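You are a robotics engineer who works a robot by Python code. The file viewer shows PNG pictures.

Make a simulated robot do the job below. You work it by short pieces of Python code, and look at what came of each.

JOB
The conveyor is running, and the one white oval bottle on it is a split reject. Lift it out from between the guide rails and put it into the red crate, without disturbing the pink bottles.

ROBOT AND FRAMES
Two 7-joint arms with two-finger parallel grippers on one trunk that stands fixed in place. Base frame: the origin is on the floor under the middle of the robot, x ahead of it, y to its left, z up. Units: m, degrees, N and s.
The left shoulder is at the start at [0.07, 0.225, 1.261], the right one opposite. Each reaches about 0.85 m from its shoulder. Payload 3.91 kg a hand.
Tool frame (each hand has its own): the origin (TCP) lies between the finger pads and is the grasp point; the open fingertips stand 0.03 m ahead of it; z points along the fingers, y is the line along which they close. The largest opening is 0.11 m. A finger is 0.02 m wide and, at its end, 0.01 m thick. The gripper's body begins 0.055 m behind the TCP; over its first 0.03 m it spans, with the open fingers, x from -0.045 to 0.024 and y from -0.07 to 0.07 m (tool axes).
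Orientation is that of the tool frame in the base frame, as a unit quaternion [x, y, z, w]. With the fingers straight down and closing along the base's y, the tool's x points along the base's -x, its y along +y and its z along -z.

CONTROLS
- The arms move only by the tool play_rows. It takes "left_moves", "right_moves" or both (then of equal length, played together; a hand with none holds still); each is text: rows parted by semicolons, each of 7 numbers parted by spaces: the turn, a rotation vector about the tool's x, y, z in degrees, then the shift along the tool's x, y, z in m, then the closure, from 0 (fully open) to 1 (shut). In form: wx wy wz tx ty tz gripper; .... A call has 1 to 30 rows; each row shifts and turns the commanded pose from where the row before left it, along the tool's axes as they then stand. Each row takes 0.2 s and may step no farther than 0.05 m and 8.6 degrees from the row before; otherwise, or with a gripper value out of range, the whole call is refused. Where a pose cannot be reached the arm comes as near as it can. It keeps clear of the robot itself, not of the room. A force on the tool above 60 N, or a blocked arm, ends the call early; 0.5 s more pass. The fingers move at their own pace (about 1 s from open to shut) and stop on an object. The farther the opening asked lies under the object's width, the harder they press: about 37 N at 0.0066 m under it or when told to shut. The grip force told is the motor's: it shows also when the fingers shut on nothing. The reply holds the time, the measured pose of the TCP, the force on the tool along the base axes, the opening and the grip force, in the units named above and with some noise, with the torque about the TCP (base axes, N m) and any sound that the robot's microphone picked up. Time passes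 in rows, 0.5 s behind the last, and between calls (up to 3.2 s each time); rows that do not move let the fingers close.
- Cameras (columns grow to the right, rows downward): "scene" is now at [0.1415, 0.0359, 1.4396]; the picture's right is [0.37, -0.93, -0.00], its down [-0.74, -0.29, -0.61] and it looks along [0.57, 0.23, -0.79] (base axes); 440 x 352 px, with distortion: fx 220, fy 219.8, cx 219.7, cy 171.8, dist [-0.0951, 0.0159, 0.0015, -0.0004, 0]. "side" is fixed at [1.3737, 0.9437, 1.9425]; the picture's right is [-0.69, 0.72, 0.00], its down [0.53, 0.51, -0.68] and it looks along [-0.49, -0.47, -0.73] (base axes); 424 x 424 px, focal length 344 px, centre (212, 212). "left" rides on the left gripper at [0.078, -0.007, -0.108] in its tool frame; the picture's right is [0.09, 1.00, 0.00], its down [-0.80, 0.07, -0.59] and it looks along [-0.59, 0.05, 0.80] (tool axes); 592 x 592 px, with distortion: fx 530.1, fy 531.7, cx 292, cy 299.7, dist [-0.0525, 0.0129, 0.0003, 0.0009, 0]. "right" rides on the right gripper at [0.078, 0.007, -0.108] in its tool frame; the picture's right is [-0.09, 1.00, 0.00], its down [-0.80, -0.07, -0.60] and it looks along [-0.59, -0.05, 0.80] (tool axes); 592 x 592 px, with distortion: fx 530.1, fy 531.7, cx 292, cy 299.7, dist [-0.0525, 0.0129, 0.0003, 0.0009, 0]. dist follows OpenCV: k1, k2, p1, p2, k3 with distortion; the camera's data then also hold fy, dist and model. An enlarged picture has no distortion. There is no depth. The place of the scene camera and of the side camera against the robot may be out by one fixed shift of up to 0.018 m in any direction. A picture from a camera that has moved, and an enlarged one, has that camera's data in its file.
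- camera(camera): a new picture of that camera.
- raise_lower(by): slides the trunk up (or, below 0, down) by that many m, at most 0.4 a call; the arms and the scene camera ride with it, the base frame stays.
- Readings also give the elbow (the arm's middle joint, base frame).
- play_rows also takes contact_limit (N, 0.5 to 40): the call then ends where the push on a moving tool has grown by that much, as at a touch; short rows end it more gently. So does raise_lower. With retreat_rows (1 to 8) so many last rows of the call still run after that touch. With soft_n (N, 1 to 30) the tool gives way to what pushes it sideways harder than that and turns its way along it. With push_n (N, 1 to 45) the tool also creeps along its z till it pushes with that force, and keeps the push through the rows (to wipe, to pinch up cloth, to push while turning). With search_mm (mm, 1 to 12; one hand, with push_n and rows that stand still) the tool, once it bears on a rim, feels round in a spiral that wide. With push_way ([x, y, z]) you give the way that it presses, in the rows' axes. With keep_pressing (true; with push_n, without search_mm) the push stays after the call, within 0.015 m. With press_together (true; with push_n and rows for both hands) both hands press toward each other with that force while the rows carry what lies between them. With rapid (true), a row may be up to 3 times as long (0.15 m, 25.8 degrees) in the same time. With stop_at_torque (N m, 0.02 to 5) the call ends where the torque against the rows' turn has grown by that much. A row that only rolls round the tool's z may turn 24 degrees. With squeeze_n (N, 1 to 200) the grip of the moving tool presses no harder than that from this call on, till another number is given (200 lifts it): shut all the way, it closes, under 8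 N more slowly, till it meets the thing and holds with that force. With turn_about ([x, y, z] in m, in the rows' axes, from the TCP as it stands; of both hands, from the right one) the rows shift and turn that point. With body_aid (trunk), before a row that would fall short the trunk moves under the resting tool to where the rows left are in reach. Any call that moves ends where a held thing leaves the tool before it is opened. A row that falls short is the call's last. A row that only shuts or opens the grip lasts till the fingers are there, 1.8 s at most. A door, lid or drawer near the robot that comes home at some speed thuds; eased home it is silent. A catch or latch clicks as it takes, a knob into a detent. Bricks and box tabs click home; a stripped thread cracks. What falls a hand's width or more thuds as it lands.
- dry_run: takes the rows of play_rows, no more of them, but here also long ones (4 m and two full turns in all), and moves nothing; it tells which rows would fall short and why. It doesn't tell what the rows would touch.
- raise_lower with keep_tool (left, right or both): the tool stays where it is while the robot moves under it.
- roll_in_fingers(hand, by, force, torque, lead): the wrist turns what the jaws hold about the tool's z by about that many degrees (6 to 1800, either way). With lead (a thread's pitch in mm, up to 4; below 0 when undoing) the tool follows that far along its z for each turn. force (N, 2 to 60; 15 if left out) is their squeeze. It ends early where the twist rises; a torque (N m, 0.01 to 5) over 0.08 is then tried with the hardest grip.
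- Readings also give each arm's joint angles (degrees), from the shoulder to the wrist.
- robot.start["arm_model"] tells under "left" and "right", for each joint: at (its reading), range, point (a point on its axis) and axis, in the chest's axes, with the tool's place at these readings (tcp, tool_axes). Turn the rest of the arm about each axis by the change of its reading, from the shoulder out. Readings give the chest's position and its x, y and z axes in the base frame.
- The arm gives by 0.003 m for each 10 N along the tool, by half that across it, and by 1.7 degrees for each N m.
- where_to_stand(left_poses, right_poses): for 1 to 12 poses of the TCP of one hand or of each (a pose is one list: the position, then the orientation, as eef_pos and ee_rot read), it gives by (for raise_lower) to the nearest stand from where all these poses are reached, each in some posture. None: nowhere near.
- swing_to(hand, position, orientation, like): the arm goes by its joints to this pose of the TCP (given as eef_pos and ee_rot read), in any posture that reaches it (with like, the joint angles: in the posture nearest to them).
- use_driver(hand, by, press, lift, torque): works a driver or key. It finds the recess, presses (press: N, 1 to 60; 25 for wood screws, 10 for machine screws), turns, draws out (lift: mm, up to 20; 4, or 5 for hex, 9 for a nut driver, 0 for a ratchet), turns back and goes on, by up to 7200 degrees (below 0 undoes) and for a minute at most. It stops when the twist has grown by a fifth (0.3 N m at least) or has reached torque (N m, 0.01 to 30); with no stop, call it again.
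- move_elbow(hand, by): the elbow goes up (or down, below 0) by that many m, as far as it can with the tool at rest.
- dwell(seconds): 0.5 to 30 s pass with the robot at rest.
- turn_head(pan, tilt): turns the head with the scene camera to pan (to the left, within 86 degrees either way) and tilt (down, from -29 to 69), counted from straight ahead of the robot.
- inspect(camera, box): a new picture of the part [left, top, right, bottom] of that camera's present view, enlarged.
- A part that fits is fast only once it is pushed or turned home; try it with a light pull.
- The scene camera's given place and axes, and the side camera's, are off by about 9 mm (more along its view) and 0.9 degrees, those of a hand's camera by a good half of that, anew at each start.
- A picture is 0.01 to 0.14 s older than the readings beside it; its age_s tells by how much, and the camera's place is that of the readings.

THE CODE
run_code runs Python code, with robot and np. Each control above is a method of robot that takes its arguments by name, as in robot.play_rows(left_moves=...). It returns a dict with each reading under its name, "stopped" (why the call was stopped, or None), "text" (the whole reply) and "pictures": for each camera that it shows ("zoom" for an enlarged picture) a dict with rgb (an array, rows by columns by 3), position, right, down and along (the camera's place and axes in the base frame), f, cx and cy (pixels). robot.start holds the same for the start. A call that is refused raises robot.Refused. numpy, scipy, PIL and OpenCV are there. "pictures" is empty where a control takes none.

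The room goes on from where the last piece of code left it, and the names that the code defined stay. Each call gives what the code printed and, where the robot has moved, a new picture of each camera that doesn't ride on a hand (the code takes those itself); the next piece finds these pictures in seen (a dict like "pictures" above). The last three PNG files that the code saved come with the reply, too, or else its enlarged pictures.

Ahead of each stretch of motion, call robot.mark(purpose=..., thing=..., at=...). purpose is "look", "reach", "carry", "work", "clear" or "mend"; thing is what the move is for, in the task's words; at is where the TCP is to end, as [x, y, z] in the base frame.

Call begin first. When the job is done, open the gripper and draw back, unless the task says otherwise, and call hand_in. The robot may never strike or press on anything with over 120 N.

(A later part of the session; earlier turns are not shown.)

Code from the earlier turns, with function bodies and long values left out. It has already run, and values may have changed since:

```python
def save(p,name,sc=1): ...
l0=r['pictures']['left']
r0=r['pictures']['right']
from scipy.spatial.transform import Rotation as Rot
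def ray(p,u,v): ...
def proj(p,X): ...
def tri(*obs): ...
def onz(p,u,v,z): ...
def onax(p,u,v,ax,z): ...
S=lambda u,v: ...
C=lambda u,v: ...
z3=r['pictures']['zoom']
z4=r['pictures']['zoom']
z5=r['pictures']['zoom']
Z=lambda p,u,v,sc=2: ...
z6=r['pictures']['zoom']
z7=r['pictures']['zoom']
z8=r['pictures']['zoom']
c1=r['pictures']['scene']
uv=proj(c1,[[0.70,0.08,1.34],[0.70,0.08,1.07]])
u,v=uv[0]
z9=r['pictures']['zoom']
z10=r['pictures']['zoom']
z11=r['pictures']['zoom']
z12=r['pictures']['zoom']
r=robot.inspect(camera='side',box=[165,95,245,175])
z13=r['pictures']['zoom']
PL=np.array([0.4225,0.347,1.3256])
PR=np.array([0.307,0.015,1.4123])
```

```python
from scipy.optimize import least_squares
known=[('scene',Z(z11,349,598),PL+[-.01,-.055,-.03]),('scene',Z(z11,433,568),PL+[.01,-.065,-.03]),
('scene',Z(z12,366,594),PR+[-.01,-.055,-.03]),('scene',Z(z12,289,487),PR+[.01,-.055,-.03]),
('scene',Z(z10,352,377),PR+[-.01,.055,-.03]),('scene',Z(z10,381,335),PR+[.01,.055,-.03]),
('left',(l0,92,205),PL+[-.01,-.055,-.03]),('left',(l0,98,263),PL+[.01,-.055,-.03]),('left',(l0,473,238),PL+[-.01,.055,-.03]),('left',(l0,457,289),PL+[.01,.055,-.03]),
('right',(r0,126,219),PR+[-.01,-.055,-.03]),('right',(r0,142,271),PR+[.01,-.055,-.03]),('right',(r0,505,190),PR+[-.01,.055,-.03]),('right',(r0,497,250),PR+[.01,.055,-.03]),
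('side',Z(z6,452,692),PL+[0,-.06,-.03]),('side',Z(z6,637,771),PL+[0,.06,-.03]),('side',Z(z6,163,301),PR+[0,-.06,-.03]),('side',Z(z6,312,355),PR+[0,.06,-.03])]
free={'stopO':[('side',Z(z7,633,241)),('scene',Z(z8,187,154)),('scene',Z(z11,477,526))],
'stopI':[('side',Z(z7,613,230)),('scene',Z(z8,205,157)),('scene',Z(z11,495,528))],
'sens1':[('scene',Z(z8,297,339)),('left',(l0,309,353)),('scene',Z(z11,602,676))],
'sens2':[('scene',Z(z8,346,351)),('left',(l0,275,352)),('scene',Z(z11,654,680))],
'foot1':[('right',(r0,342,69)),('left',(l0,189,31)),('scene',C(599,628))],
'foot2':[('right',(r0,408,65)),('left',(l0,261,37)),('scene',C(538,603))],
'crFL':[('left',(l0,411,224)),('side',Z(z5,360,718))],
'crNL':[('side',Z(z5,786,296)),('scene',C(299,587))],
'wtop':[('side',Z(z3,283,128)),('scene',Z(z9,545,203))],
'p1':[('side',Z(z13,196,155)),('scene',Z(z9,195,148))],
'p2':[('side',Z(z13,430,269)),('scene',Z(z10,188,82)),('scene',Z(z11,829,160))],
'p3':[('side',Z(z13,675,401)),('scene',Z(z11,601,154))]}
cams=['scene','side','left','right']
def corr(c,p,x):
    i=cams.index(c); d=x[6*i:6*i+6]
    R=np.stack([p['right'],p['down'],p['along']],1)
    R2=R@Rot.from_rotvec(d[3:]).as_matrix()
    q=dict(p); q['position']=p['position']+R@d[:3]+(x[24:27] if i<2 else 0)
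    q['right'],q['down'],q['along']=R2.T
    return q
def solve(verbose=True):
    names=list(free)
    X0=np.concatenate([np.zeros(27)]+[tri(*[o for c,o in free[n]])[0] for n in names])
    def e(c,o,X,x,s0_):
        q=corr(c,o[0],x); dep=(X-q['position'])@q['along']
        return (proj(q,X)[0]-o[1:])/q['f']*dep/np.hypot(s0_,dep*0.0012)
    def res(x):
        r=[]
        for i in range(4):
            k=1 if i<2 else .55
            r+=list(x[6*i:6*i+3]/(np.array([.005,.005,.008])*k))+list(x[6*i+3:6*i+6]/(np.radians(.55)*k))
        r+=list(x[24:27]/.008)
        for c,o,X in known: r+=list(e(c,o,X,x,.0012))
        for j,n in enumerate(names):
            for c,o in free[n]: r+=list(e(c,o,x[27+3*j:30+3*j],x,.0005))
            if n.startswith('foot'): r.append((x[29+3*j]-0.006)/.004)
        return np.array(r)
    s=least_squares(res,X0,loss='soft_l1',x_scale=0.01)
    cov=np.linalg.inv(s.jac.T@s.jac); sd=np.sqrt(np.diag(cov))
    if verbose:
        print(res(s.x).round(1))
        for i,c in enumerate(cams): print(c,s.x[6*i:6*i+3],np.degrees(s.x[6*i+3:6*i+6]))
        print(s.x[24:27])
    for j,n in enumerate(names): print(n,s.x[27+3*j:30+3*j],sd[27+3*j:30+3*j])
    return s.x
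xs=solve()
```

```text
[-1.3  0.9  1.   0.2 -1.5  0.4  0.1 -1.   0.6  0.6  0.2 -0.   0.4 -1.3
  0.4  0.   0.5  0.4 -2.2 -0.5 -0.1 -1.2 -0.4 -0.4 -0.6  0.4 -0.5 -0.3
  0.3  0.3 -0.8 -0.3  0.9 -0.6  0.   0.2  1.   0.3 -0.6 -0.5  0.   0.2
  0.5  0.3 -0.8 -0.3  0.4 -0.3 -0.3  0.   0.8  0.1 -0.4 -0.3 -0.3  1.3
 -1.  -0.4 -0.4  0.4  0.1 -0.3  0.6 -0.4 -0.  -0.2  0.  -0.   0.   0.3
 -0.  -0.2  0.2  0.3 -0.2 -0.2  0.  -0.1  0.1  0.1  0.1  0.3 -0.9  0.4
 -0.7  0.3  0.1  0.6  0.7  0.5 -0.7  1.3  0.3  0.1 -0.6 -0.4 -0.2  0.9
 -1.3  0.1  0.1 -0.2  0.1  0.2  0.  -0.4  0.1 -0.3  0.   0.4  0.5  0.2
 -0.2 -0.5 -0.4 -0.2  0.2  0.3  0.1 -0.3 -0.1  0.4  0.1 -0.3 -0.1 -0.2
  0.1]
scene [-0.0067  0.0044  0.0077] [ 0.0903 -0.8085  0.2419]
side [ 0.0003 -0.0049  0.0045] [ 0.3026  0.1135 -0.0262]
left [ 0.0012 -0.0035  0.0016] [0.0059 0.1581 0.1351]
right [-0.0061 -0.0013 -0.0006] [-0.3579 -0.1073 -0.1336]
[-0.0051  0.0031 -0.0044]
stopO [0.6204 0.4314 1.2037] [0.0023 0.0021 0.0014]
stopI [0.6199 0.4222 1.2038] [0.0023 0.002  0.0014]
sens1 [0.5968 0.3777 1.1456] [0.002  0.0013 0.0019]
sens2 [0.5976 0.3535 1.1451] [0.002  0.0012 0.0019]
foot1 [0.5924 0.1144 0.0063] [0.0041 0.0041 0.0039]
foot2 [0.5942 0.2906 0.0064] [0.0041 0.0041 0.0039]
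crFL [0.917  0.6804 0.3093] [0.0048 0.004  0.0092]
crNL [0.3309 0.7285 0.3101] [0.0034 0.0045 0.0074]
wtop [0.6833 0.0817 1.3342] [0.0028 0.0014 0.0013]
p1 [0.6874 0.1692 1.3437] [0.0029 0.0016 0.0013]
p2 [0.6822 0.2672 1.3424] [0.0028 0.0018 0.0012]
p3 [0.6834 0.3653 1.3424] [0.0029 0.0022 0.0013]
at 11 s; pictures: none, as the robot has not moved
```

```python
def K(c,o): return (corr(c,o[0],xs),o[1],o[2])
x0=0.683
print('left outline')
for q in [(476,215),(480,228),(476,240),(445,255),(416,290),(400,345),(387,420),(382,500)]: print(q,onax(*K('scene',Z(z9,*q)),0,x0))
print('right outline')
for q in [(615,215),(611,228),(614,243),(645,258),(675,298),(692,370),(703,470),(708,600)]: print(q,onax(*K('scene',Z(z9,*q)),0,x0))
print('pink')
for q in [(224,136),(272,192),(305,235),(325,275),(333,320),(320,365),(340,425),(372,455)]: print(q,onax(*K('scene',Z(z9,*q)),0,0.687))
print('bottom front',onax(*K('scene',Z(z10,555,518)),0,x0-0.028), 'side', onax(*K('side',Z(z3,300,757)),0,x0+0.026))
for q in [(498,56),(786,296),(360,718),(74,388)]: print('crate',onz(*K('side',Z(z5,*q)),0.305))
print('floor corner',onz(*K('side',Z(z5,342,824)),0.0))
print('motor',tri(K('scene',Z(z8,186,588)),K('left',(l0,346,200))),tri(K('scene',Z(z8,450,655)),K('left',(l0,160,188))))
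print('rail near', onax(*K('scene',Z(z10,540,383)),0,0.64), 'far', onax(*K('scene',Z(z10,640,326)),0,0.726), onax(*K('side',Z(z3,300,574)),0,0.726), onax(*K('side',Z(z3,200,327)),0,0.64))
for zb in (1.07,):
    print('base outline')
    for q in [(476,490),(495,502),(520,512),(555,518),(578,515),(594,500)]: print(onz(*K('scene',Z(z10,*q)),zb))
    for q in [(265,720),(280,745),(305,765),(335,779),(360,783),(374,782)]: print(onz(*K('side',Z(z3,*q)),zb))
```

```text
left outline
(476, 215) [0.683  0.0987 1.3309]
(480, 228) [0.683  0.0977 1.328 ]
(476, 240) [0.683  0.0987 1.3251]
(445, 255) [0.683  0.1064 1.3214]
(416, 290) [0.683  0.1139 1.3128]
(400, 345) [0.683  0.1183 1.2991]
(387, 420) [0.683  0.1222 1.2798]
(382, 500) [0.683  0.1241 1.2584]
right outline
(615, 215) [0.683  0.0649 1.3318]
(611, 228) [0.683  0.0657 1.3288]
(614, 243) [0.683  0.0649 1.3253]
(645, 258) [0.683  0.0572 1.322 ]
(675, 298) [0.683  0.0494 1.3128]
(692, 370) [0.683  0.0442 1.2954]
(703, 470) [0.683  0.0399 1.27  ]
(708, 600) [0.683  0.0364 1.2347]
pink
(224, 136) [0.687  0.1613 1.3468]
(272, 192) [0.687  0.1502 1.3342]
(305, 235) [0.687  0.1424 1.3242]
(325, 275) [0.687  0.1377 1.3147]
(333, 320) [0.687  0.1362 1.3036]
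(320, 365) [0.687  0.1401 1.2921]
(340, 425) [0.687  0.1355 1.2767]
(372, 455) [0.687  0.1272 1.269 ]
bottom front [0.655  0.0638 1.097 ] side [0.709  0.0854 1.0944]
crate [0.2917 0.3428 0.305 ]
crate [0.3267 0.7283 0.305 ]
crate [0.916  0.6793 0.305 ]
crate [0.8794 0.2893 0.305 ]
floor corner [0.9173 0.6803 0.    ]
motor (array([0.5089, 0.3988, 1.0718]), [0.0014, 0.0014]) (array([0.5066, 0.2647, 1.0774]), [0.0032, 0.0032])
rail near [0.64   0.0735 1.1995] far [0.726  0.0205 1.1969] [0.726  0.1192 1.2013] [ 0.64   -0.0358  1.1915]
base outline
[0.7177 0.1246 1.07  ]
[0.705  0.1093 1.07  ]
[0.6956 0.0907 1.07  ]
[0.6919 0.0665 1.07  ]
[0.6973 0.0515 1.07  ]
[0.7164 0.0419 1.07  ]
[0.6843 0.0339 1.07  ]
[0.6905 0.0496 1.07  ]
[0.6919 0.0655 1.07  ]
[0.6897 0.08   1.07  ]
[0.6848 0.0886 1.07  ]
[0.6808 0.0919 1.07  ]
at 11 s; pictures: none, as the robot has not moved
```

```python
def Rtool(yaz,lean=0,leandir=-14):
    # fingers down, closing along azimuth yaz; lean tips the fingers toward azimuth leandir
    a=np.radians(yaz); y=np.array([np.cos(a),np.sin(a),0]); z=np.array([0,0,-1.]); R=np.stack([np.cross(y,z),y,z],1)
    b=np.radians(leandir); ax=np.cross(z,[np.cos(b),np.sin(b),0])
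    return Rot.from_rotvec(ax*np.radians(lean))*Rot.from_matrix(R)
for yaz in (165,-15):
  for lean in (0,5,10):
    for z in (1.31,1.38,1.43,1.45):
        r=robot.where_to_stand(left_poses=[[0.683,0.082,z]+list(Rtool(yaz,lean).as_quat())])
        print(yaz,lean,z,r['text'])
```

```text
165 0 1.31 by: None
165 0 1.38 by: None
165 0 1.43 by: None
165 0 1.45 by: None
165 5 1.31 by: None
165 5 1.38 by: None
165 5 1.43 by: None
165 5 1.45 by: None
165 10 1.31 by: 0.1
165 10 1.38 by: None
165 10 1.43 by: None
165 10 1.45 by: None
-15 0 1.31 by: None
-15 0 1.38 by: None
-15 0 1.43 by: None
-15 0 1.45 by: None
-15 5 1.31 by: None
-15 5 1.38 by: None
-15 5 1.43 by: None
-15 5 1.45 by: None
-15 10 1.31 by: None
-15 10 1.38 by: None
-15 10 1.43 by: None
-15 10 1.45 by: None
at 15 s; pictures: scene, side
```

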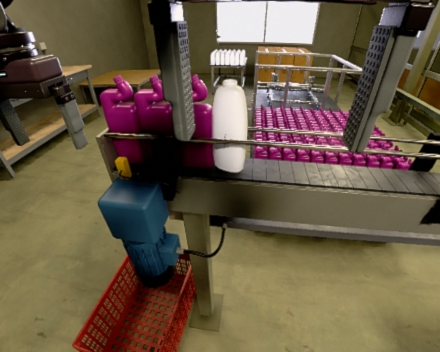

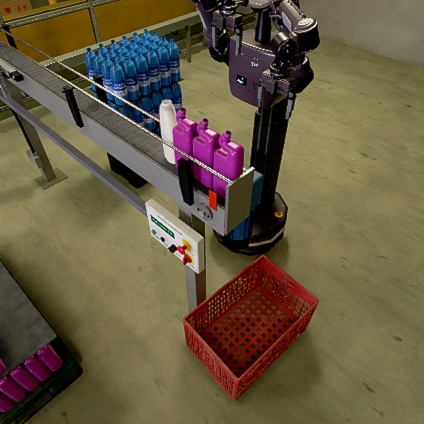

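```python
AM=robot.start['arm_model']
CH=np.array(robot.start['chest position']); CA=np.array(robot.start['chest axes']).T
def fk(q,h='left',dz=0):
    m=AM[h]; R=np.eye(3); t=np.zeros(3); pts=[]
    for i in range(7):
        p=np.array(m['point'][i]); a=np.array(m['axis'][i]); a=a/np.linalg.norm(a)
        pts.append(R@p+t)
        Ri=Rot.from_rotvec(a*np.radians(q[i]-m['at'][i])).as_matrix()
        t=t+R@(p-Ri@p); R=R@Ri
    P=R@np.array(m['tcp'])+t; T=R@np.array(m['tool_axes']).T
    o=CH+[0,0,dz]
    return CA@P+o, CA@T, np.array(pts)@CA.T+o
q0=np.array(robot.start['left_joint angles'])
print(fk(q0))
lo,hi=np.array(AM['left']['range']).T
def ik(P,R,dz,qi,w=1e-5):
    def f(q):
        p,T,_=fk(q,'left',dz)
        return np.concatenate([p-P,0.2*Rot.from_matrix(T@R.as_matrix().T).as_rotvec(),w*(q-qi)])
    s=least_squares(f,np.clip(qi,lo+.01,hi-.01),bounds=(lo,hi),x_scale=50,max_nfev=60)
    return s.x,np.linalg.norm(s.fun[:6])
for lean in (15,20,25,30,35,40,45,50,60,75,90):
    out=[]
    for yaz in (76,256):
        r=robot.where_to_stand(left_poses=[[0.683,0.082,z]+list(Rtool(yaz,lean).as_quat()) for z in (1.32,1.46)])
        out.append(r['text'])
    print(lean,out)
for lean in (15,20,30,45):
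    out=[]
    for yaz,ld in ((165,-14),(165,-105),(-15,-105),(135,-45),(135,-135)):
        r=robot.where_to_stand(left_poses=[[0.683,0.082,z]+list(Rtool(yaz,lean,ld).as_quat()) for z in (1.31,1.44)])
        out.append(r['text'])
    print(lean,out)
```

```text
(array([0.418 , 0.3456, 1.3262]), array([[-1.    ,  0.0008,  0.0028],
       [ 0.0008,  1.    ,  0.0003],
       [-0.0028,  0.0003, -1.    ]]), array([[0.0694, 0.1545, 1.2594],
       [0.0694, 0.2245, 1.2594],
       [0.096 , 0.2036, 1.3428],
       [0.1711, 0.1702, 1.5371],
       [0.36  , 0.3845, 1.5445],
       [0.4174, 0.3455, 1.5162],
       [0.4176, 0.3455, 1.4612]]))
15 ['by: None', 'by: None']
20 ['by: None', 'by: None']
25 ['by: 0.1', 'by: 0.1']
30 ['by: 0.1', 'by: 0.1']
35 ['by: None', 'by: 0.1']
40 ['by: 0.1', 'by: 0.1']
45 ['by: 0.1', 'by: 0.1']
50 ['by: 0.1', 'by: 0.1']
60 ['by: 0.1', 'by: 0.1']
75 ['by: 0.0', 'by: 0.0']
90 ['by: 0.0', 'by: 0.0']
15 ['by: None', 'by: None', 'by: None', 'by: None', 'by: None']
20 ['by: 0.1', 'by: None', 'by: None', 'by: None', 'by: None']
30 ['by: 0.1', 'by: None', 'by: None', 'by: 0.1', 'by: None']
45 ['by: 0.1', 'by: None', 'by: None', 'by: 0.1', 'by: None']
at 17 s; pictures: scene, side
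```

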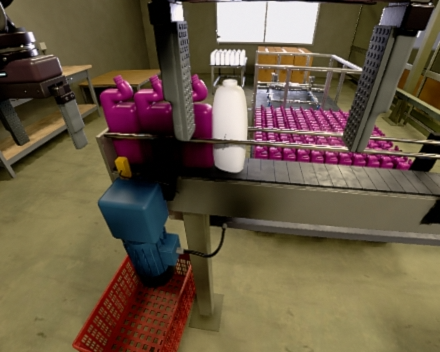

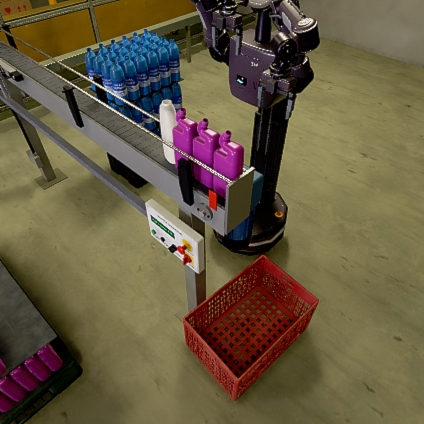

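```python
from scipy.spatial.transform import Slerp
def Rg(yaw,lean): return Rtool(90+yaw,lean,yaw)
def rows_from(P0,R0,poses):
    out=[];P=np.array(P0,float);R=R0
    for Pn,Rn,g in poses:
        w=np.degrees((R.inv()*Rn).as_rotvec()); t=R.inv().apply(np.array(Pn)-P)
        out.append(' '.join(f'{v:.5f}' for v in [*w,*t,g])); P=np.array(Pn,float);R=Rn
    return '; '.join(out)
def ease(n): 
    s=np.arange(1,n+1)/n; return s*s*(3-2*s)
def line(P0,R0,P1,R1,n,g0,g1):
    sl=Slerp([0,1],Rot.concatenate([R0,R1]))
    return [(np.array(P0)+(np.array(P1)-P0)*s,sl(s),g0+(g1-g0)*s) for s in ease(n)]
R0=Rot.from_quat([0,1,-0.001,0])
RG=Rg(-20,75)
neck=np.array([0.6833,0.0817,1.3342])
# lower pad edge crosses the neck axis 9 mm under the lip top, 14 mm from the finger tip
PG=neck+[0,0,-0.009]-RG.apply([0.01,0,0.016]); print(PG)
PP=PG-RG.apply([0,0,0.075])
ps=line(PL,R0,PP,RG,16,0,0.42)
r=robot.dry_run(left_moves=rows_from(PL,R0,ps+[(PG,RG,0.42),(PG+[0,-0.01,0.14],RG,0.42)])); print(r['text']); print(r.keys())
q=q0.copy()
for P,R,g in ps+[(PG,RG,0),(PG+[0,0,.14],RG,0)]:
    q,e=ik(P,R,0,q); pts=fk(q)[2]; print(q.round(),round(e,4),pts[3].round(2),pts[4].round(2),pts[5].round(2))
r=robot.inspect(camera='scene',box=[195,62,268,120]); z14=r['pictures']['zoom']; save(z14,'a.png',2)
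```

```text
[0.6712 0.0861 1.339 ]
left hand would fall short: row 5, 6, 7, 8, 9, 10, 11, 12, 13, 14, 15, 16, 17, 18 (row 5: the arm would meet the robot's body; short by 0.021 m and 5.0 degrees; another posture of the arm reaches the last pose; with body_aid the robot looks for a place from which the rows are in reach)
dict_keys(['stopped', 'text', 'left hand would fall short', 'pictures'])
[ 162.  -13.  129.   91.   83.   67. -146.] 0.0 [0.17 0.17 1.54] [0.36 0.38 1.54] [0.42 0.35 1.52]
[ 162.  -15.  129.   92.   83.   64. -147.] 0.0 [0.17 0.16 1.54] [0.36 0.38 1.55] [0.42 0.34 1.52]
[ 163.  -17.  129.   93.   81.   60. -149.] 0.0 [0.17 0.15 1.53] [0.36 0.37 1.55] [0.42 0.33 1.52]
[ 164.  -20.  129.   95.   79.   54. -152.] 0.0 [0.16 0.14 1.53] [0.35 0.35 1.55] [0.41 0.32 1.52]
[ 165.  -22.  129.   98.   78.   48. -154.] 0.0 [0.16 0.12 1.53] [0.35 0.33 1.55] [0.41 0.3  1.51]
[ 170.  -23.  136.  102.   69.   44. -158.] 0.0 [0.13 0.12 1.53] [0.34 0.32 1.54] [0.4  0.29 1.51]
[ 170.  -23.  138.  102.   68.   37. -160.] 0.008 [0.13 0.12 1.53] [0.35 0.31 1.53] [0.41 0.28 1.5 ]
[ 170.  -23.  140.  103.   66.   30. -162.] 0.016 [0.13 0.12 1.53] [0.35 0.3  1.53] [0.42 0.27 1.5 ]
[ 170.  -23.  143.  104.   63.   22. -164.] 0.0226 [0.13 0.12 1.53] [0.36 0.29 1.52] [0.42 0.26 1.48]
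[ 170.  -23.  146.  105.   60.   14. -167.] 0.0269 [0.13 0.12 1.53] [0.37 0.28 1.5 ] [0.43 0.25 1.47]
[ 170.  -23.  147.  107.   61.    5. -171.] 0.0319 [0.13 0.12 1.53] [0.36 0.28 1.49] [0.42 0.25 1.46]
[ 168.  -23.  147.  106.   62.   -1. -172.] 0.0401 [0.15 0.12 1.53] [0.38 0.28 1.48] [0.43 0.25 1.45]
[ 165.  -23.  147.  104.   63.   -7. -172.] 0.0473 [0.16 0.12 1.53] [0.39 0.28 1.48] [0.45 0.25 1.44]
[ 163.  -23.  147.  102.   64.  -11. -172.] 0.053 [0.17 0.12 1.52] [0.4  0.27 1.47] [0.46 0.24 1.43]
[ 161.  -23.  147.  101.   64.  -13. -172.] 0.0567 [0.18 0.12 1.52] [0.41 0.27 1.47] [0.46 0.24 1.43]
[ 161.  -23.  147.  100.   64.  -14. -172.] 0.058 [0.18 0.12 1.52] [0.41 0.27 1.47] [0.47 0.24 1.43]
[ 148.  -23.  147.   87.   58.  -19. -169.] 0.0558 [0.23 0.12 1.49] [0.48 0.24 1.45] [0.53 0.21 1.4 ]
[ 158.  -23.  147.   72.   54.   -1. -152.] 0.0295 [0.19 0.12 1.51] [0.46 0.21 1.57] [0.52 0.18 1.55]
at 17 s; pictures: scene, side, a.png
```

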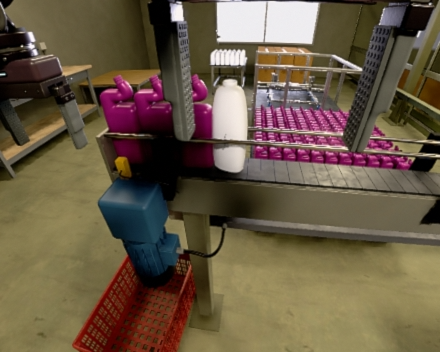

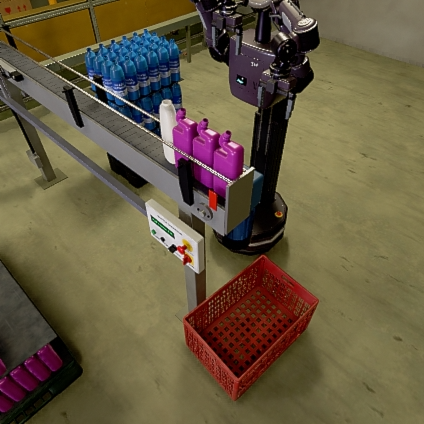

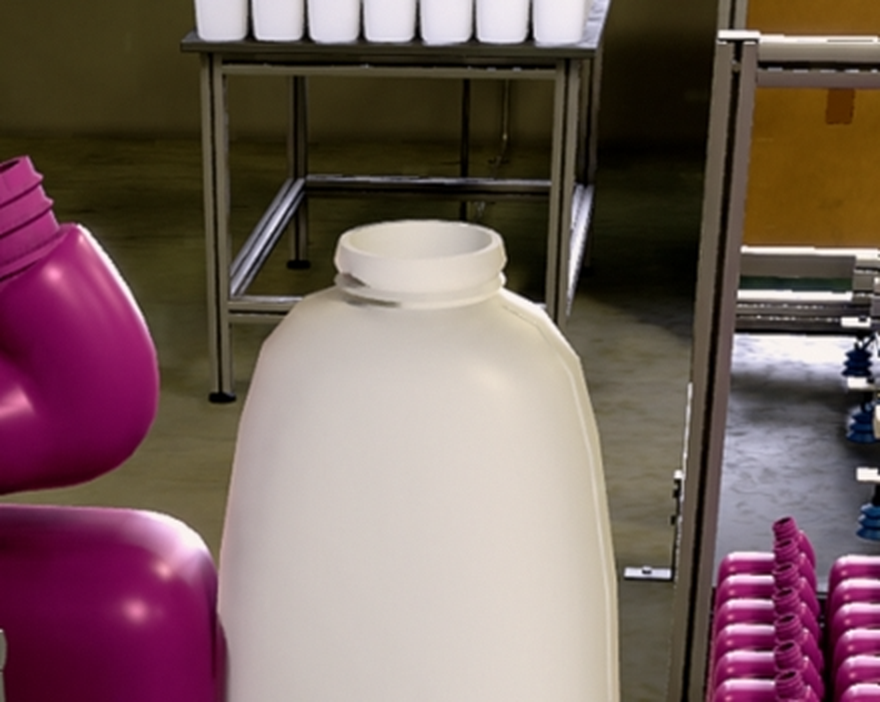

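```python
rng=np.random.default_rng(0)
def sols(P,R,dz,n=40):
    out=[]
    for i in range(n):
        q,e=ik(P,R,dz,rng.uniform(lo,hi),w=1e-6)
        if e<1e-3 and all(np.abs(q-o).max()>14 for o in out): out.append(q)
    return sorted(out,key=lambda q:q[0])
FL=Rot.from_rotvec([0,0,np.pi])
for nm,P,R,dz in (('start',PL,R0,0),('pre',PP,RG,0),('pre+.1',PP,RG,0.1),('grasp',PG,RG,0),('crate',np.array([0.64,0.55,0.25]),Rg(10,75),-0.75)):
    print(nm)
    for q in sols(P,R,dz):
        pts=fk(q,'left',dz)[2]; print('  ',q.round(),pts[3].round(2),pts[4].round(2),pts[5].round(2))
```

```text
start
   [ 162.  -12.  129.   90.   84.   68. -145.] [0.17 0.18 1.54] [0.37 0.39 1.54] [0.42 0.35 1.52]
   [ 169.   -9.  138.   94.   66.   74. -156.] [0.14 0.19 1.55] [0.36 0.38 1.54] [0.42 0.35 1.52]
pre
   [-53. 128.  82. 112. -45. -21. 130.] [0.23 0.45 1.38] [0.38 0.21 1.44] [0.43 0.17 1.41]
   [-21. 141.  41. 114. -23. -14. 145.] [0.17 0.4  1.48] [0.37 0.21 1.44] [0.43 0.17 1.41]
   [ 47. -23.   3. 115.  -3. -89. -16.] [0.28 0.11 1.08] [0.4  0.16 1.34] [0.43 0.17 1.41]
   [ 48. -20.  -4. 114.  25. -89. -36.] [0.29 0.12 1.09] [0.4  0.14 1.35] [0.43 0.17 1.41]
   [ 52. -17.  -9. 112.  52. -90. -56.] [0.31 0.13 1.1 ] [0.4  0.12 1.37] [0.43 0.17 1.41]
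   [ 68.  23. -16. 107. -84. -52. 101.] [0.33 0.34 1.17] [0.41 0.24 1.43] [0.43 0.17 1.41]
   [ 77.  38. -33. 109. -73. -41. 109.] [0.31 0.4  1.22] [0.4  0.23 1.44] [0.43 0.17 1.41]
   [ 92.  48. -55. 110. -62. -32. 117.] [0.28 0.44 1.28] [0.39 0.23 1.44] [0.43 0.17 1.41]
   [110.  52. -77. 111. -53. -26. 123.] [0.26 0.45 1.33] [0.38 0.22 1.44] [0.43 0.17 1.41]
   [123.  53. -93. 112. -47. -22. 128.] [0.24 0.45 1.37] [0.38 0.22 1.44] [0.43 0.17 1.41]
   [ 155.   42. -134.  114.  -27.  -15.  143.] [0.18 0.42 1.46] [0.37 0.21 1.44] [0.43 0.17 1.41]
pre+.1
   [-38. 133.  46. 120. -19. -28. 133.] [0.21 0.43 1.52] [0.39 0.22 1.45] [0.43 0.17 1.41]
   [ 31. -23.   9. 119. -36. -76.   7.] [0.23 0.11 1.13] [0.4  0.19 1.34] [0.43 0.17 1.41]
   [ 35. -10.   8. 116. -61. -71.  42.] [0.26 0.18 1.13] [0.41 0.23 1.36] [0.43 0.17 1.41]
   [ 54.  40. -29. 117. -55. -46.  92.] [0.27 0.41 1.23] [0.4  0.24 1.42] [0.43 0.17 1.41]
   [102.  58. -88. 119. -35. -34. 116.] [0.24 0.47 1.4 ] [0.39 0.23 1.44] [0.43 0.17 1.41]
grasp
   [-56. 138.  75.  99. -35. -20. 126.] [0.27 0.41 1.39] [0.45 0.19 1.42] [0.5  0.15 1.39]
   [-43. 143.  58. 100. -27. -17. 135.] [0.25 0.39 1.43] [0.44 0.19 1.42] [0.5  0.15 1.39]
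   [ 50. -23.   3. 101.   2. -77. -20.] [0.29 0.11 1.1 ] [0.46 0.14 1.33] [0.5  0.15 1.39]
   [ 50. -18.   5. 100. -21. -77.   4.] [0.3  0.13 1.09] [0.47 0.17 1.32] [0.5  0.15 1.39]
   [ 59.   5.  -6.  95. -60. -64.  61.] [0.34 0.25 1.12] [0.48 0.22 1.36] [0.5  0.15 1.39]
   [ 65.  18. -20.  95. -62. -54.  77.] [0.34 0.31 1.15] [0.48 0.22 1.39] [0.5  0.15 1.39]
   [ 78.  33. -42.  96. -56. -41.  95.] [0.32 0.38 1.22] [0.46 0.21 1.41] [0.5  0.15 1.39]
   [ 91.  40. -61.  97. -50. -33. 105.] [0.31 0.41 1.27] [0.46 0.21 1.41] [0.5  0.15 1.39]
   [ 120.   43. -100.   99.  -37.  -22.  123.] [0.27 0.41 1.37] [0.45 0.19 1.42] [0.5  0.15 1.39]
crate
   [-66. 124.   3.  78.  33. -24. 126.] [0.23 0.47 0.56] [0.39 0.53 0.33] [0.46 0.52 0.3 ]
   [ 6. 59. -9. 80. -4. -9. 62.] [0.11 0.48 0.36] [0.39 0.52 0.31] [0.46 0.52 0.3 ]
   [  7.  38.  15.  80. -20. -14.  37.] [0.12 0.41 0.28] [0.38 0.52 0.3 ] [0.46 0.52 0.3 ]
   [ 22.  12.  44.  77. -36. -28.   1.] [0.19 0.3  0.25] [0.39 0.51 0.28] [0.46 0.52 0.3 ]
   [ 28.  75. -50.  80.  10. -10.  82.] [0.12 0.51 0.43] [0.39 0.52 0.32] [0.46 0.52 0.3 ]
   [ 39.  -2.  68.  77. -40. -43. -27.] [0.26 0.23 0.28] [0.4  0.48 0.27] [0.46 0.52 0.3 ]
   [ 44.  77. -72.  80.  13. -11.  88.] [0.13 0.51 0.45] [0.39 0.52 0.32] [0.46 0.52 0.3 ]
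   [ 61.  77. -93.  80.  16. -12.  93.] [0.14 0.51 0.47] [0.39 0.52 0.32] [0.46 0.52 0.3 ]
   [  76.   77. -111.   80.   19.  -13.   97.] [0.15 0.51 0.48] [0.39 0.52 0.32] [0.46 0.52 0.3 ]
   [  83.   -6.  116.   80.    2.  -63. -116.] [0.37 0.21 0.47] [0.44 0.45 0.34] [0.46 0.52 0.3 ]
   [  94.   74. -135.   79.   22.  -15.  103.] [0.17 0.51 0.5 ] [0.39 0.52 0.32] [0.46 0.52 0.3 ]
   [  97.    5.  129.   79.   26.  -58. -154.] [0.37 0.27 0.53] [0.44 0.49 0.36] [0.46 0.52 0.3 ]
   [107.  22. 146.  77.  39. -47. 172.] [0.34 0.35 0.58] [0.42 0.52 0.36] [0.46 0.52 0.3 ]
at 17 s; pictures: none, as the robot has not moved
```

```python
def Rf(yaw,lean): return Rg(yaw,lean)*FL
RG=Rf(-20,75)
PG=neck+[0,0,-0.009]-RG.apply([-0.01,0,0.016]); print(PG)
def segd(p,a,b):
    t=np.clip((p-a)@(b-a)/((b-a)@(b-a)+1e-12),0,1); return np.linalg.norm(p-a-t*(b-a))
def swinginfo(qa,qb,dz=0,show=False):
    F=[fk(qa+(qb-qa)*s,'left',dz) for s in np.linspace(0,1,21)]
    Ps=np.array([f[0] for f in F])
    if show:
        for f in F: print(f[0].round(2),f[1][:,2].round(2),'el',f[2][3].round(2),'j5',f[2][4].round(2),'j6',f[2][5].round(2))
    return round(max(segd(p,Ps[0],Ps[-1]) for p in Ps),3), round(Ps[:,2].min(),3), round(Ps[:,0].max(),3)
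for P,R in ((PG-RG.apply([0,0,0.10]),RG),(np.array([0.55,0.2,1.42]),Rf(-20,70))):
    print(P)
    for q in sols(P,R,0,60):
        print('  ',q.round(),swinginfo(q0,q))
q1,e=ik(PG-RG.apply([0,0,0.10]),RG,0,np.array([92,48,-55,110,-62,-32,-63.])); print(q1,e)
swinginfo(q0,q1,show=True)
```

```text
[0.6712 0.0861 1.339 ]
[0.5804 0.1191 1.3649]
   [-52. 124.  85. 116. -48. -21. -49.] (np.float64(0.78), np.float64(0.931), np.float64(0.58))
   [-39. 126.  70. 117. -42. -18. -45.] (np.float64(0.773), np.float64(0.955), np.float64(0.58))
   [-24. 132.  51. 118. -32. -15. -39.] (np.float64(0.771), np.float64(0.982), np.float64(0.58))
   [-10. 146.  30. 118. -17. -11. -29.] (np.float64(0.78), np.float64(1.004), np.float64(0.58))
   [ 47. -20.  -1. 118.  12. -93. 154.] (np.float64(0.311), np.float64(1.252), np.float64(0.593))
   [ 52. -11. -12. 115.  56. -96. 126.] (np.float64(0.285), np.float64(1.26), np.float64(0.59))
   [  59.   -1.  -21.  111.   84. -102.  111.] (np.float64(0.272), np.float64(1.273), np.float64(0.586))
   [ 76.  38. -29. 112. -80. -40. -67.] (np.float64(0.635), np.float64(1.274), np.float64(0.58))
   [ 98.  52. -59. 115. -63. -29. -58.] (np.float64(0.716), np.float64(1.292), np.float64(0.58))
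   [125.  56. -92. 116. -50. -21. -50.] (np.float64(0.779), np.float64(1.319), np.float64(0.58))
   [ 154.   49. -126.  117.  -34.  -15.  -40.] (np.float64(0.824), np.float64(1.326), np.float64(0.58))
[0.55 0.2  1.42]
   [-30. 117.  73. 113. -54.  -0. -51.] (np.float64(0.753), np.float64(0.969), np.float64(0.55))
   [ -5. 126.  39. 114. -37.   6. -43.] (np.float64(0.747), np.float64(1.018), np.float64(0.55))
   [  8. 143.  16. 116. -15.  10. -32.] (np.float64(0.759), np.float64(1.037), np.float64(0.55))
   [  63.   -8.    4.  115.   29. -113.  141.] (np.float64(0.33), np.float64(1.266), np.float64(0.554))
   [  63.  -16.   11.  116.   11. -112.  150.] (np.float64(0.327), np.float64(1.267), np.float64(0.556))
   [  64.   -2.   -2.  114.   44. -115.  133.] (np.float64(0.333), np.float64(1.268), np.float64(0.551))
   [ 94.  53. -36. 108. -84. -18. -63.] (np.float64(0.697), np.float64(1.281), np.float64(0.55))
   [107.  60. -55. 110. -74. -11. -60.] (np.float64(0.736), np.float64(1.291), np.float64(0.55))
   [122.  63. -74. 111. -67.  -7. -57.] (np.float64(0.768), np.float64(1.306), np.float64(0.55))
   [134.  64. -88. 112. -61.  -4. -55.] (np.float64(0.788), np.float64(1.318), np.float64(0.55))
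   [ 159.   61. -119.  113.  -49.    2.  -49.] (np.float64(0.823), np.float64(1.326), np.float64(0.55))
[ 93.2888  50.3637 -53.1454 114.2346 -65.6533 -30.3197 -59.4206] 3.2262989164933424e-07
[0.42 0.35 1.33] [ 0.  0. -1.] el [0.17 0.17 1.54] j5 [0.36 0.38 1.54] j6 [0.42 0.35 1.52]
[0.41 0.41 1.31] [ 0.06  0.   -1.  ] el [0.19 0.19 1.53] j5 [0.34 0.43 1.53] j6 [0.4  0.41 1.5 ]
[0.39 0.49 1.3 ] [ 0.11  0.06 -0.99] el [0.2  0.21 1.53] j5 [0.31 0.47 1.52] j6 [0.37 0.47 1.49]
[0.35 0.56 1.29] [ 0.11  0.17 -0.98] el [0.21 0.22 1.52] j5 [0.27 0.5  1.51] j6 [0.33 0.53 1.47]
[0.3  0.63 1.29] [ 0.06  0.3  -0.95] el [0.23 0.24 1.51] j5 [0.23 0.53 1.5 ] j6 [0.28 0.57 1.47]
[0.22 0.68 1.3 ] [-0.05  0.44 -0.9 ] el [0.24 0.26 1.51] j5 [0.19 0.54 1.5 ] j6 [0.23 0.6  1.47]
[0.13 0.72 1.32] [-0.21  0.56 -0.8 ] el [0.25 0.27 1.5 ] j5 [0.16 0.54 1.51] j6 [0.17 0.61 1.48]
[0.04 0.73 1.37] [-0.41  0.63 -0.66] el [0.26 0.29 1.48] j5 [0.12 0.54 1.51] j6 [0.12 0.61 1.49]
[-0.05  0.72  1.43] [-0.61  0.64 -0.47] el [0.27 0.3  1.47] j5 [0.1  0.53 1.53] j6 [0.07 0.6  1.52]
[-0.12  0.67  1.5 ] [-0.79  0.57 -0.23] el [0.28 0.32 1.46] j5 [0.08 0.51 1.54] j6 [0.03 0.57 1.55]
[-0.16  0.61  1.59] [-0.9   0.43  0.03] el [0.28 0.33 1.44] j5 [0.07 0.48 1.56] j6 [0.01 0.53 1.58]
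[-0.17  0.52  1.67] [-0.92  0.24  0.29] el [0.29 0.34 1.43] j5 [0.07 0.45 1.58] j6 [0.01 0.48 1.61]
[-0.14  0.43  1.74] [-0.85  0.02  0.53] el [0.29 0.36 1.41] j5 [0.08 0.42 1.59] j6 [0.02 0.43 1.64]
[-0.08  0.33  1.8 ] [-0.67 -0.21  0.71] el [0.29 0.37 1.4 ] j5 [0.1  0.38 1.61] j6 [0.05 0.37 1.66]
[0.02 0.24 1.82] [-0.42 -0.42  0.81] el [0.3  0.38 1.38] j5 [0.13 0.35 1.61] j6 [0.1  0.32 1.67]
[0.13 0.16 1.82] [-0.11 -0.58  0.8 ] el [0.3  0.39 1.37] j5 [0.16 0.32 1.61] j6 [0.15 0.27 1.66]
[0.25 0.1  1.78] [ 0.21 -0.68  0.7 ] el [0.29 0.4  1.35] j5 [0.21 0.29 1.6 ] j6 [0.21 0.23 1.64]
[0.37 0.07 1.7 ] [ 0.5  -0.7   0.52] el [0.29 0.41 1.33] j5 [0.25 0.27 1.57] j6 [0.27 0.2  1.6 ]
[0.47 0.07 1.6 ] [ 0.72 -0.64  0.27] el [0.29 0.42 1.32] j5 [0.29 0.25 1.54] j6 [0.33 0.19 1.55]
[0.54 0.08 1.49] [ 0.86 -0.51  0.  ] el [0.28 0.43 1.3 ] j5 [0.33 0.24 1.5 ] j6 [0.37 0.18 1.49]
[0.58 0.12 1.36] [ 0.91 -0.33 -0.26] el [0.27 0.45 1.28] j5 [0.37 0.23 1.45] j6 [0.41 0.18 1.41]
at 17 s; pictures: none, as the robot has not moved
```

```python
from scipy.optimize import minimize
m=AM['left']; _p=np.array(m['point']); _a=np.array(m['axis']); _a/=np.linalg.norm(_a,axis=1)[:,None]; _at=np.array(m['at'])
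def fkb(Q,dz=0):
    n=len(Q); R=np.tile(np.eye(3),(n,1,1)); t=np.zeros((n,3)); pts=[]
    for i in range(7):
        pts.append(R@_p[i]+t)
        Ri=Rot.from_rotvec(np.radians(Q[:,i]-_at[i])[:,None]*_a[i]).as_matrix()
        t=t+np.einsum('nij,nj->ni',R,_p[i]-Ri@_p[i]); R=R@Ri
    o=CH+[0.004,0.001,dz]
    return (R@np.array(m['tcp'])+t)@CA.T+o, CA@R@np.array(m['tool_axes']).T, np.stack(pts,1)@CA.T+o
def boxd(X,a,b): return np.linalg.norm(np.maximum(0,np.maximum(np.array(a)-X,X-np.array(b))),axis=-1)
def body(P,T,pts):
    L=[(pts[:,3],.055),((pts[:,3]+pts[:,2])/2,.05),((2*pts[:,3]+pts[:,4])/3,.05),((pts[:,3]+2*pts[:,4])/3,.05),(pts[:,4],.055),(pts[:,5],.045)]
    for v,rr in (([0,.055,.025],.015),([0,-.055,.025],.015),([0,.05,-.08],.035),([0,-.05,-.08],.035),([.078,0,-.115],.03)):
        L.append((P+T@np.array(v),rr))
    return np.stack([l[0] for l in L],1),np.array([l[1] for l in L])
ROOM={'bottles':([.65,.035,1.09],[.72,.43,1.348]),'conv':([.59,-2,.93],[.78,.435,1.22]),'motor':([.5,.2,.6],[.63,.41,1.09])}
def SELF(dz): return {'rh':([.21,-.07,1.38+dz],[.355,.092,1.66+dz]),'chest':([-.1,-.16,1.0+dz],[.17,.15,1.33+dz]),'head':([0,-.09,1.33+dz],[.18,.08,1.6+dz])}
def clear(Q,dz=0):
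    X,rr=body(*fkb(Q,dz))
    return {k:round(float((boxd(X,*b)-rr).min()),3) for k,b in {**ROOM,**SELF(dz)}.items()}
ss=np.linspace(0,1,21)[:,None]
def stats(qa,qb):
    Q=qa+(qb-qa)*ss; P,T,pts=fkb(Q)
    L=np.linalg.norm(np.diff(P,axis=0),axis=1).sum(); RR=Rot.from_matrix(T); A=(RR[:-1].inv()*RR[1:]).magnitude().sum()
    dev=max(segd(p,P[0],P[-1]) for p in P); sink=min(P[0,2],P[-1,2])-P[:,2].min()
    X,rr=body(P,T,pts)
    cr=min((boxd(X,*b)-rr).min() for b in ROOM.values()); cs=min((boxd(X,*b)-rr).min() for b in SELF(0).values())
    return L,A,dev,sink,cr,cs,P[-1],RR[-1]
res={}
for nm,RT in (('below',Rg(-20,72)),('above',Rf(-20,72))):
    PT=PG-RT.apply([0,0,0.08])
    def cost(qb):
        L,A,dev,sink,cr,cs,P,R=stats(q0,qb)
        return L+0.1*A+1.1*(np.linalg.norm(P-PT)+0.1*(R.inv()*RT).magnitude())+300*(max(0,dev-.16)**2+max(0,sink-.03)**2+max(0,.05-cr)**2+max(0,.025-cs)**2)
    b=list(zip(lo+4,hi-4)); b[2]=(-100,20); b[1]=(-15,100)
    for qi in ([70,0,0,95,20,-70,-30],[90,20,-10,80,-20,-30,-60],[70,0,0,90,60,-80,-150]):
        s=minimize(lambda x:cost(x*100),np.array(qi)/100,bounds=np.array(b)/100,method='L-BFGS-B',options={'maxiter':60})
        qb=s.x*100; st=stats(q0,qb); print(nm,round(s.fun,3),qb.round(),np.round(st[:6],3),st[6],st[7].as_matrix()[:,2].round(2),st[7].as_matrix()[:,0].round(2))
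```

```text
below 1.187 [ 91. -14.  20.  62.  80. -18. -99.] [0.48  1.862 0.169 0.004 0.05  0.023] [0.6557 0.4229 1.4463] [ 0.56  0.77 -0.31] [-0.56  0.08 -0.83]
below 1.187 [ 91. -14.  20.  62.  80. -18. -99.] [0.48  1.862 0.169 0.004 0.05  0.023] [0.6557 0.4229 1.4463] [ 0.56  0.77 -0.31] [-0.56  0.08 -0.83]
below 1.529 [ 126.  -12.   20.  140.   80.   56. -168.] [0.434 1.723 0.091 0.03  0.171 0.022] [0.0556 0.4365 1.3085] [-0.    0.45 -0.89] [-0.03 -0.89 -0.45]
above 1.34 [ 91. -14.  20.  63.  80. -15. -21.] [0.473 2.477 0.168 0.005 0.049 0.024] [0.6483 0.4317 1.4426] [ 0.51  0.81 -0.29] [ 0.51 -0.55 -0.65]
above 1.342 [ 90. -14.  20.  63.  80. -13. -21.] [0.471 2.494 0.167 0.005 0.049 0.024] [0.6443 0.435  1.4434] [ 0.49  0.82 -0.28] [ 0.52 -0.54 -0.66]
above 1.519 [ 157.  -14.   20.  140.   80.   75. -168.] [0.47  1.715 0.105 0.    0.171 0.024] [0.0311 0.3778 1.2735] [ 0.45  0.16 -0.88] [ 0.05 -0.99 -0.15]
at 17 s; pictures: none, as the robot has not moved
```

```python
import time
def bez(pts,s):
    pts=[np.array(p,float) for p in pts]
    while len(pts)>1: pts=[a+(b-a)*s for a,b in zip(pts[:-1],pts[1:])]
    return pts[0]
def Rr(yaw,lean,roll): return Rg(yaw,lean)*Rot.from_rotvec([0,0,np.radians(roll)])
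for roll in (-30,30):
    print(roll,ik(fk(q0)[0],Rr(0,0,roll),0,q0))
t0=time.time()
for via,yv in (((0.62,0.36,1.38),0),((0.62,0.42,1.38),0),((0.70,0.38,1.45),0),((0.70,0.45,1.45),-10),((0.58,0.45,1.33),-20),((0.78,0.3,1.46),-10)):
    ps=[(via,Rr(yv,72,0),.4),(PP+[0,0,.03],Rr(-20,75,0),.4),(PG,Rr(-20,75,0),.4)]
    r=robot.dry_run(left_moves=rows_from(PL,R0,ps)); print(via,r['text'])
print(time.time()-t0)
```

```text
-30 (array([ 166.0878,  -11.4914,  133.6469,   93.3389,   75.2046,   71.452 ,
       -120.2675]), np.float64(1.7378899192488863e-06))
30 (array([ 163.1836,  -10.505 ,  131.7199,   89.5212,   84.    ,   70.9046,
       -172.    ]), np.float64(0.006088406592444066))
(0.62, 0.36, 1.38) left hand would fall short: row 1, 2, 3 (row 1: the arm would meet the robot's body; short by 0.04 m and 15.0 degrees; another posture of the arm reaches the last pose; with body_aid the robot looks for a place from which the rows are in reach)
(0.62, 0.42, 1.38) left hand would fall short: row 2, 3 (row 2: the arm would meet the robot's body; short by 0.274 m and 18.0 degrees; another posture of the arm reaches the last pose; with body_aid the robot looks for a place from which the rows are in reach)
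(0.7, 0.38, 1.45) left hand would fall short: row 2, 3 (row 2: the arm would meet the robot's body; short by 0.166 m and 11.0 degrees; another posture of the arm reaches the last pose; with body_aid the robot looks for a place from which the rows are in reach)
(0.7, 0.45, 1.45) left hand would fall short: row 2, 3 (row 2: the arm would meet the robot's body; short by 0.164 m and 5.0 degrees; another posture of the arm reaches the last pose; with body_aid the robot looks for a place from which the rows are in reach)
(0.58, 0.45, 1.33) left hand would fall short: row 1, 2, 3 (row 1: joint 5, 7 at its end (1 is at the shoulder); short by 0.097 m and 38.0 degrees; another posture of the arm reaches the last pose; with body_aid the robot looks for a place from which the rows are in reach)
(0.78, 0.3, 1.46) left hand would fall short: row 2, 3 (row 2: the arm would meet the robot's body; short by 0.157 m and 6.0 degrees; another posture of the arm reaches the last pose; with body_aid the robot looks for a place from which the rows are in reach)
2.415677309036255
at 17 s; pictures: scene, side
```

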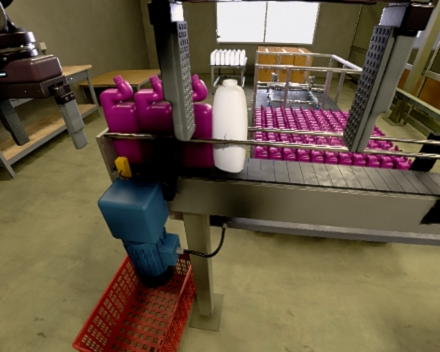

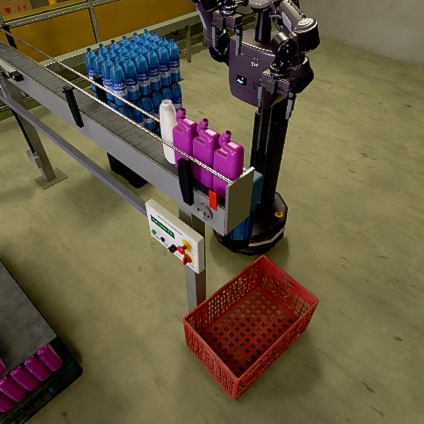

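```python
def track(ps,qi,dz=0,show=True,l2=-18):
    q=qi.copy(); Q=[]; l=lo.copy(); l[1]=l2
    for P,R,g in ps:
        qp=q.copy()
        def f(q):
            p,T,_=fkb(q[None],dz)
            return np.concatenate([p[0]-P,0.2*Rot.from_matrix(T[0]@R.as_matrix().T).as_rotvec(),3e-5*(q-qp)])
        s=least_squares(f,np.clip(q,l+.01,hi-.01),bounds=(l,hi),x_scale=50,max_nfev=40); q=s.x; Q.append(q)
        pts=fkb(q[None],dz)[2][0]
        if show: print(np.round(P,2),q.round(),round(np.linalg.norm(s.fun[:6]),4),pts[3].round(2),pts[4].round(2),pts[5].round(2))
    return np.array(Q)
def sm(s,a,b):
    t=np.clip((s-a)/(b-a),0,1); return t*t*(3-2*t)
RG=Rf(-20,75); PP=PG-RG.apply([0,0,0.07])+[0,0,0.01]
def appr(c1_,c2_,la,ra,rb,ya,n=30):
    ps=[]
    for s in np.arange(1,n+1)/n:
        e=sm(s,0,1)
        ps.append((bez([PL,c1_,c2_,PP],e),Rr(-20*sm(s,0.3,1)+ya*np.sin(np.pi*e),75*sm(s,0,la),180*sm(s,ra,rb)),0.42*e))
    return ps
for c1_,c2_ in (((0.62,0.45,1.40),(0.64,0.45,1.40)),((0.62,0.55,1.40),(0.66,0.50,1.40)),((0.72,0.48,1.44),(0.70,0.48,1.46))):
    for la,ra,rb,ya in ((0.6,0,1,0),(0.5,0,0.8,0),(0.5,0,0.8,20),(0.8,0,0.8,20)):
        ps=appr(c1_,c2_,la,ra,rb,ya)
        r=robot.dry_run(left_moves=rows_from(PL,R0,ps)); print(c1_,la,ra,rb,ya,r['text'][:260])
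```

```text
(0.62, 0.45, 1.4) 0.6 0 1 0 left hand would fall short: row 7, 8, 9, 10, 11, 12, 13, 14, 15, 16, 17, 18, 19, 20, 21, 22, 23, 24, 25, 26, 27, 28, 29, 30 (row 7: joint 5, 7 at its end (1 is at the shoulder); short by 0.017 m and 9.0 degrees; another posture of the arm reaches the last pose
(0.62, 0.45, 1.4) 0.5 0 0.8 0 left hand would fall short: row 5, 6, 7, 8, 9, 10, 11, 12, 13, 14, 15, 16, 17, 18, 19, 20, 21, 22, 23, 24, 25, 26, 27, 28, 29, 30 (row 5: the arm would meet the robot's body; short by 0.012 m and 7.0 degrees; another posture of the arm reaches the last pose; w
(0.62, 0.45, 1.4) 0.5 0 0.8 20 left hand would fall short: row 5, 6, 7, 8, 9, 10, 11, 12, 13, 14, 15, 16, 17, 18, 19, 20, 21, 22, 23, 24, 25, 26, 27, 28, 29, 30 (row 5: the arm would meet the robot's body; short by 0.015 m and 8.0 degrees; another posture of the arm reaches the last pose; w
(0.62, 0.45, 1.4) 0.8 0 0.8 20 left hand would fall short: row 7, 8, 9, 10, 11, 12, 13, 14, 15, 16, 17, 18, 19, 20, 21, 22, 23, 24, 25, 26, 27, 28, 29, 30 (row 7: joint 5, 7 at its end (1 is at the shoulder); short by 0.011 m and 5.0 degrees; another posture of the arm reaches the last pose
(0.62, 0.55, 1.4) 0.6 0 1 0 left hand would fall short: row 6, 7, 8, 9, 10, 11, 12, 13, 14, 15, 16, 17, 18, 19, 20, 21, 22, 23, 24, 25, 26, 27, 28, 29, 30 (row 6: joint 5, 7 at its end (1 is at the shoulder); short by 0.007 m and 2.0 degrees; another posture of the arm reaches the last p
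(0.62, 0.55, 1.4) 0.5 0 0.8 0 left hand would fall short: row 5, 6, 7, 8, 9, 10, 11, 12, 13, 14, 15, 16, 17, 18, 19, 20, 21, 22, 23, 24, 25, 26, 27, 28, 29, 30 (row 5: joint 5, 7 at its end (1 is at the shoulder); short by 0.01 m and 5.0 degrees; another posture of the arm reaches the last
(0.62, 0.55, 1.4) 0.5 0 0.8 20 left hand would fall short: row 5, 6, 7, 8, 9, 10, 11, 12, 13, 14, 15, 16, 17, 18, 19, 20, 21, 22, 23, 24, 25, 26, 27, 28, 29, 30 (row 5: the arm would meet the robot's body; short by 0.009 m and 4.0 degrees; another posture of the arm reaches the last pose; w
(0.62, 0.55, 1.4) 0.8 0 0.8 20 left hand would fall short: row 7, 8, 9, 10, 11, 12, 13, 14, 15, 16, 17, 18, 19, 20, 21, 22, 23, 24, 25, 26, 27, 28, 29, 30 (row 7: joint 5, 7 at its end (1 is at the shoulder); short by 0.018 m and 7.0 degrees; another posture of the arm reaches the last pose
(0.72, 0.48, 1.44) 0.6 0 1 0 left hand would fall short: row 7, 8, 9, 10, 11, 12, 13, 14, 15, 16, 17, 18, 19, 20, 21, 22, 23, 24, 25, 26, 27, 28, 29, 30 (row 7: joint 5, 7 at its end (1 is at the shoulder); short by 0.007 m and 3.0 degrees; another posture of the arm reaches the last pose
(0.72, 0.48, 1.44) 0.5 0 0.8 0 left hand would fall short: row 6, 7, 8, 9, 10, 11, 12, 13, 14, 15, 16, 17, 18, 19, 20, 21, 22, 23, 24, 25, 26, 27, 28, 29, 30 (row 6: joint 5, 7 at its end (1 is at the shoulder); short by 0.025 m and 11.0 degrees; another posture of the arm reaches the last 
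(0.72, 0.48, 1.44) 0.5 0 0.8 20 left hand would fall short: row 6, 7, 8, 9, 10, 11, 12, 13, 14, 15, 16, 17, 18, 19, 20, 21, 22, 23, 24, 25, 26, 27, 28, 29, 30 (row 6: the arm would meet the robot's body; short by 0.021 m and 8.0 degrees; another posture of the arm reaches the last pose; with
(0.72, 0.48, 1.44) 0.8 0 0.8 20 left hand would fall short: row 8, 9, 10, 11, 12, 13, 14, 15, 16, 17, 18, 19, 20, 21, 22, 23, 24, 25, 26, 27, 28, 29, 30 (row 8: joint 5, 7 at its end (1 is at the shoulder); short by 0.012 m and 5.0 degrees; another posture of the arm reaches the last pose; w
at 17 s; pictures: scene, side
```

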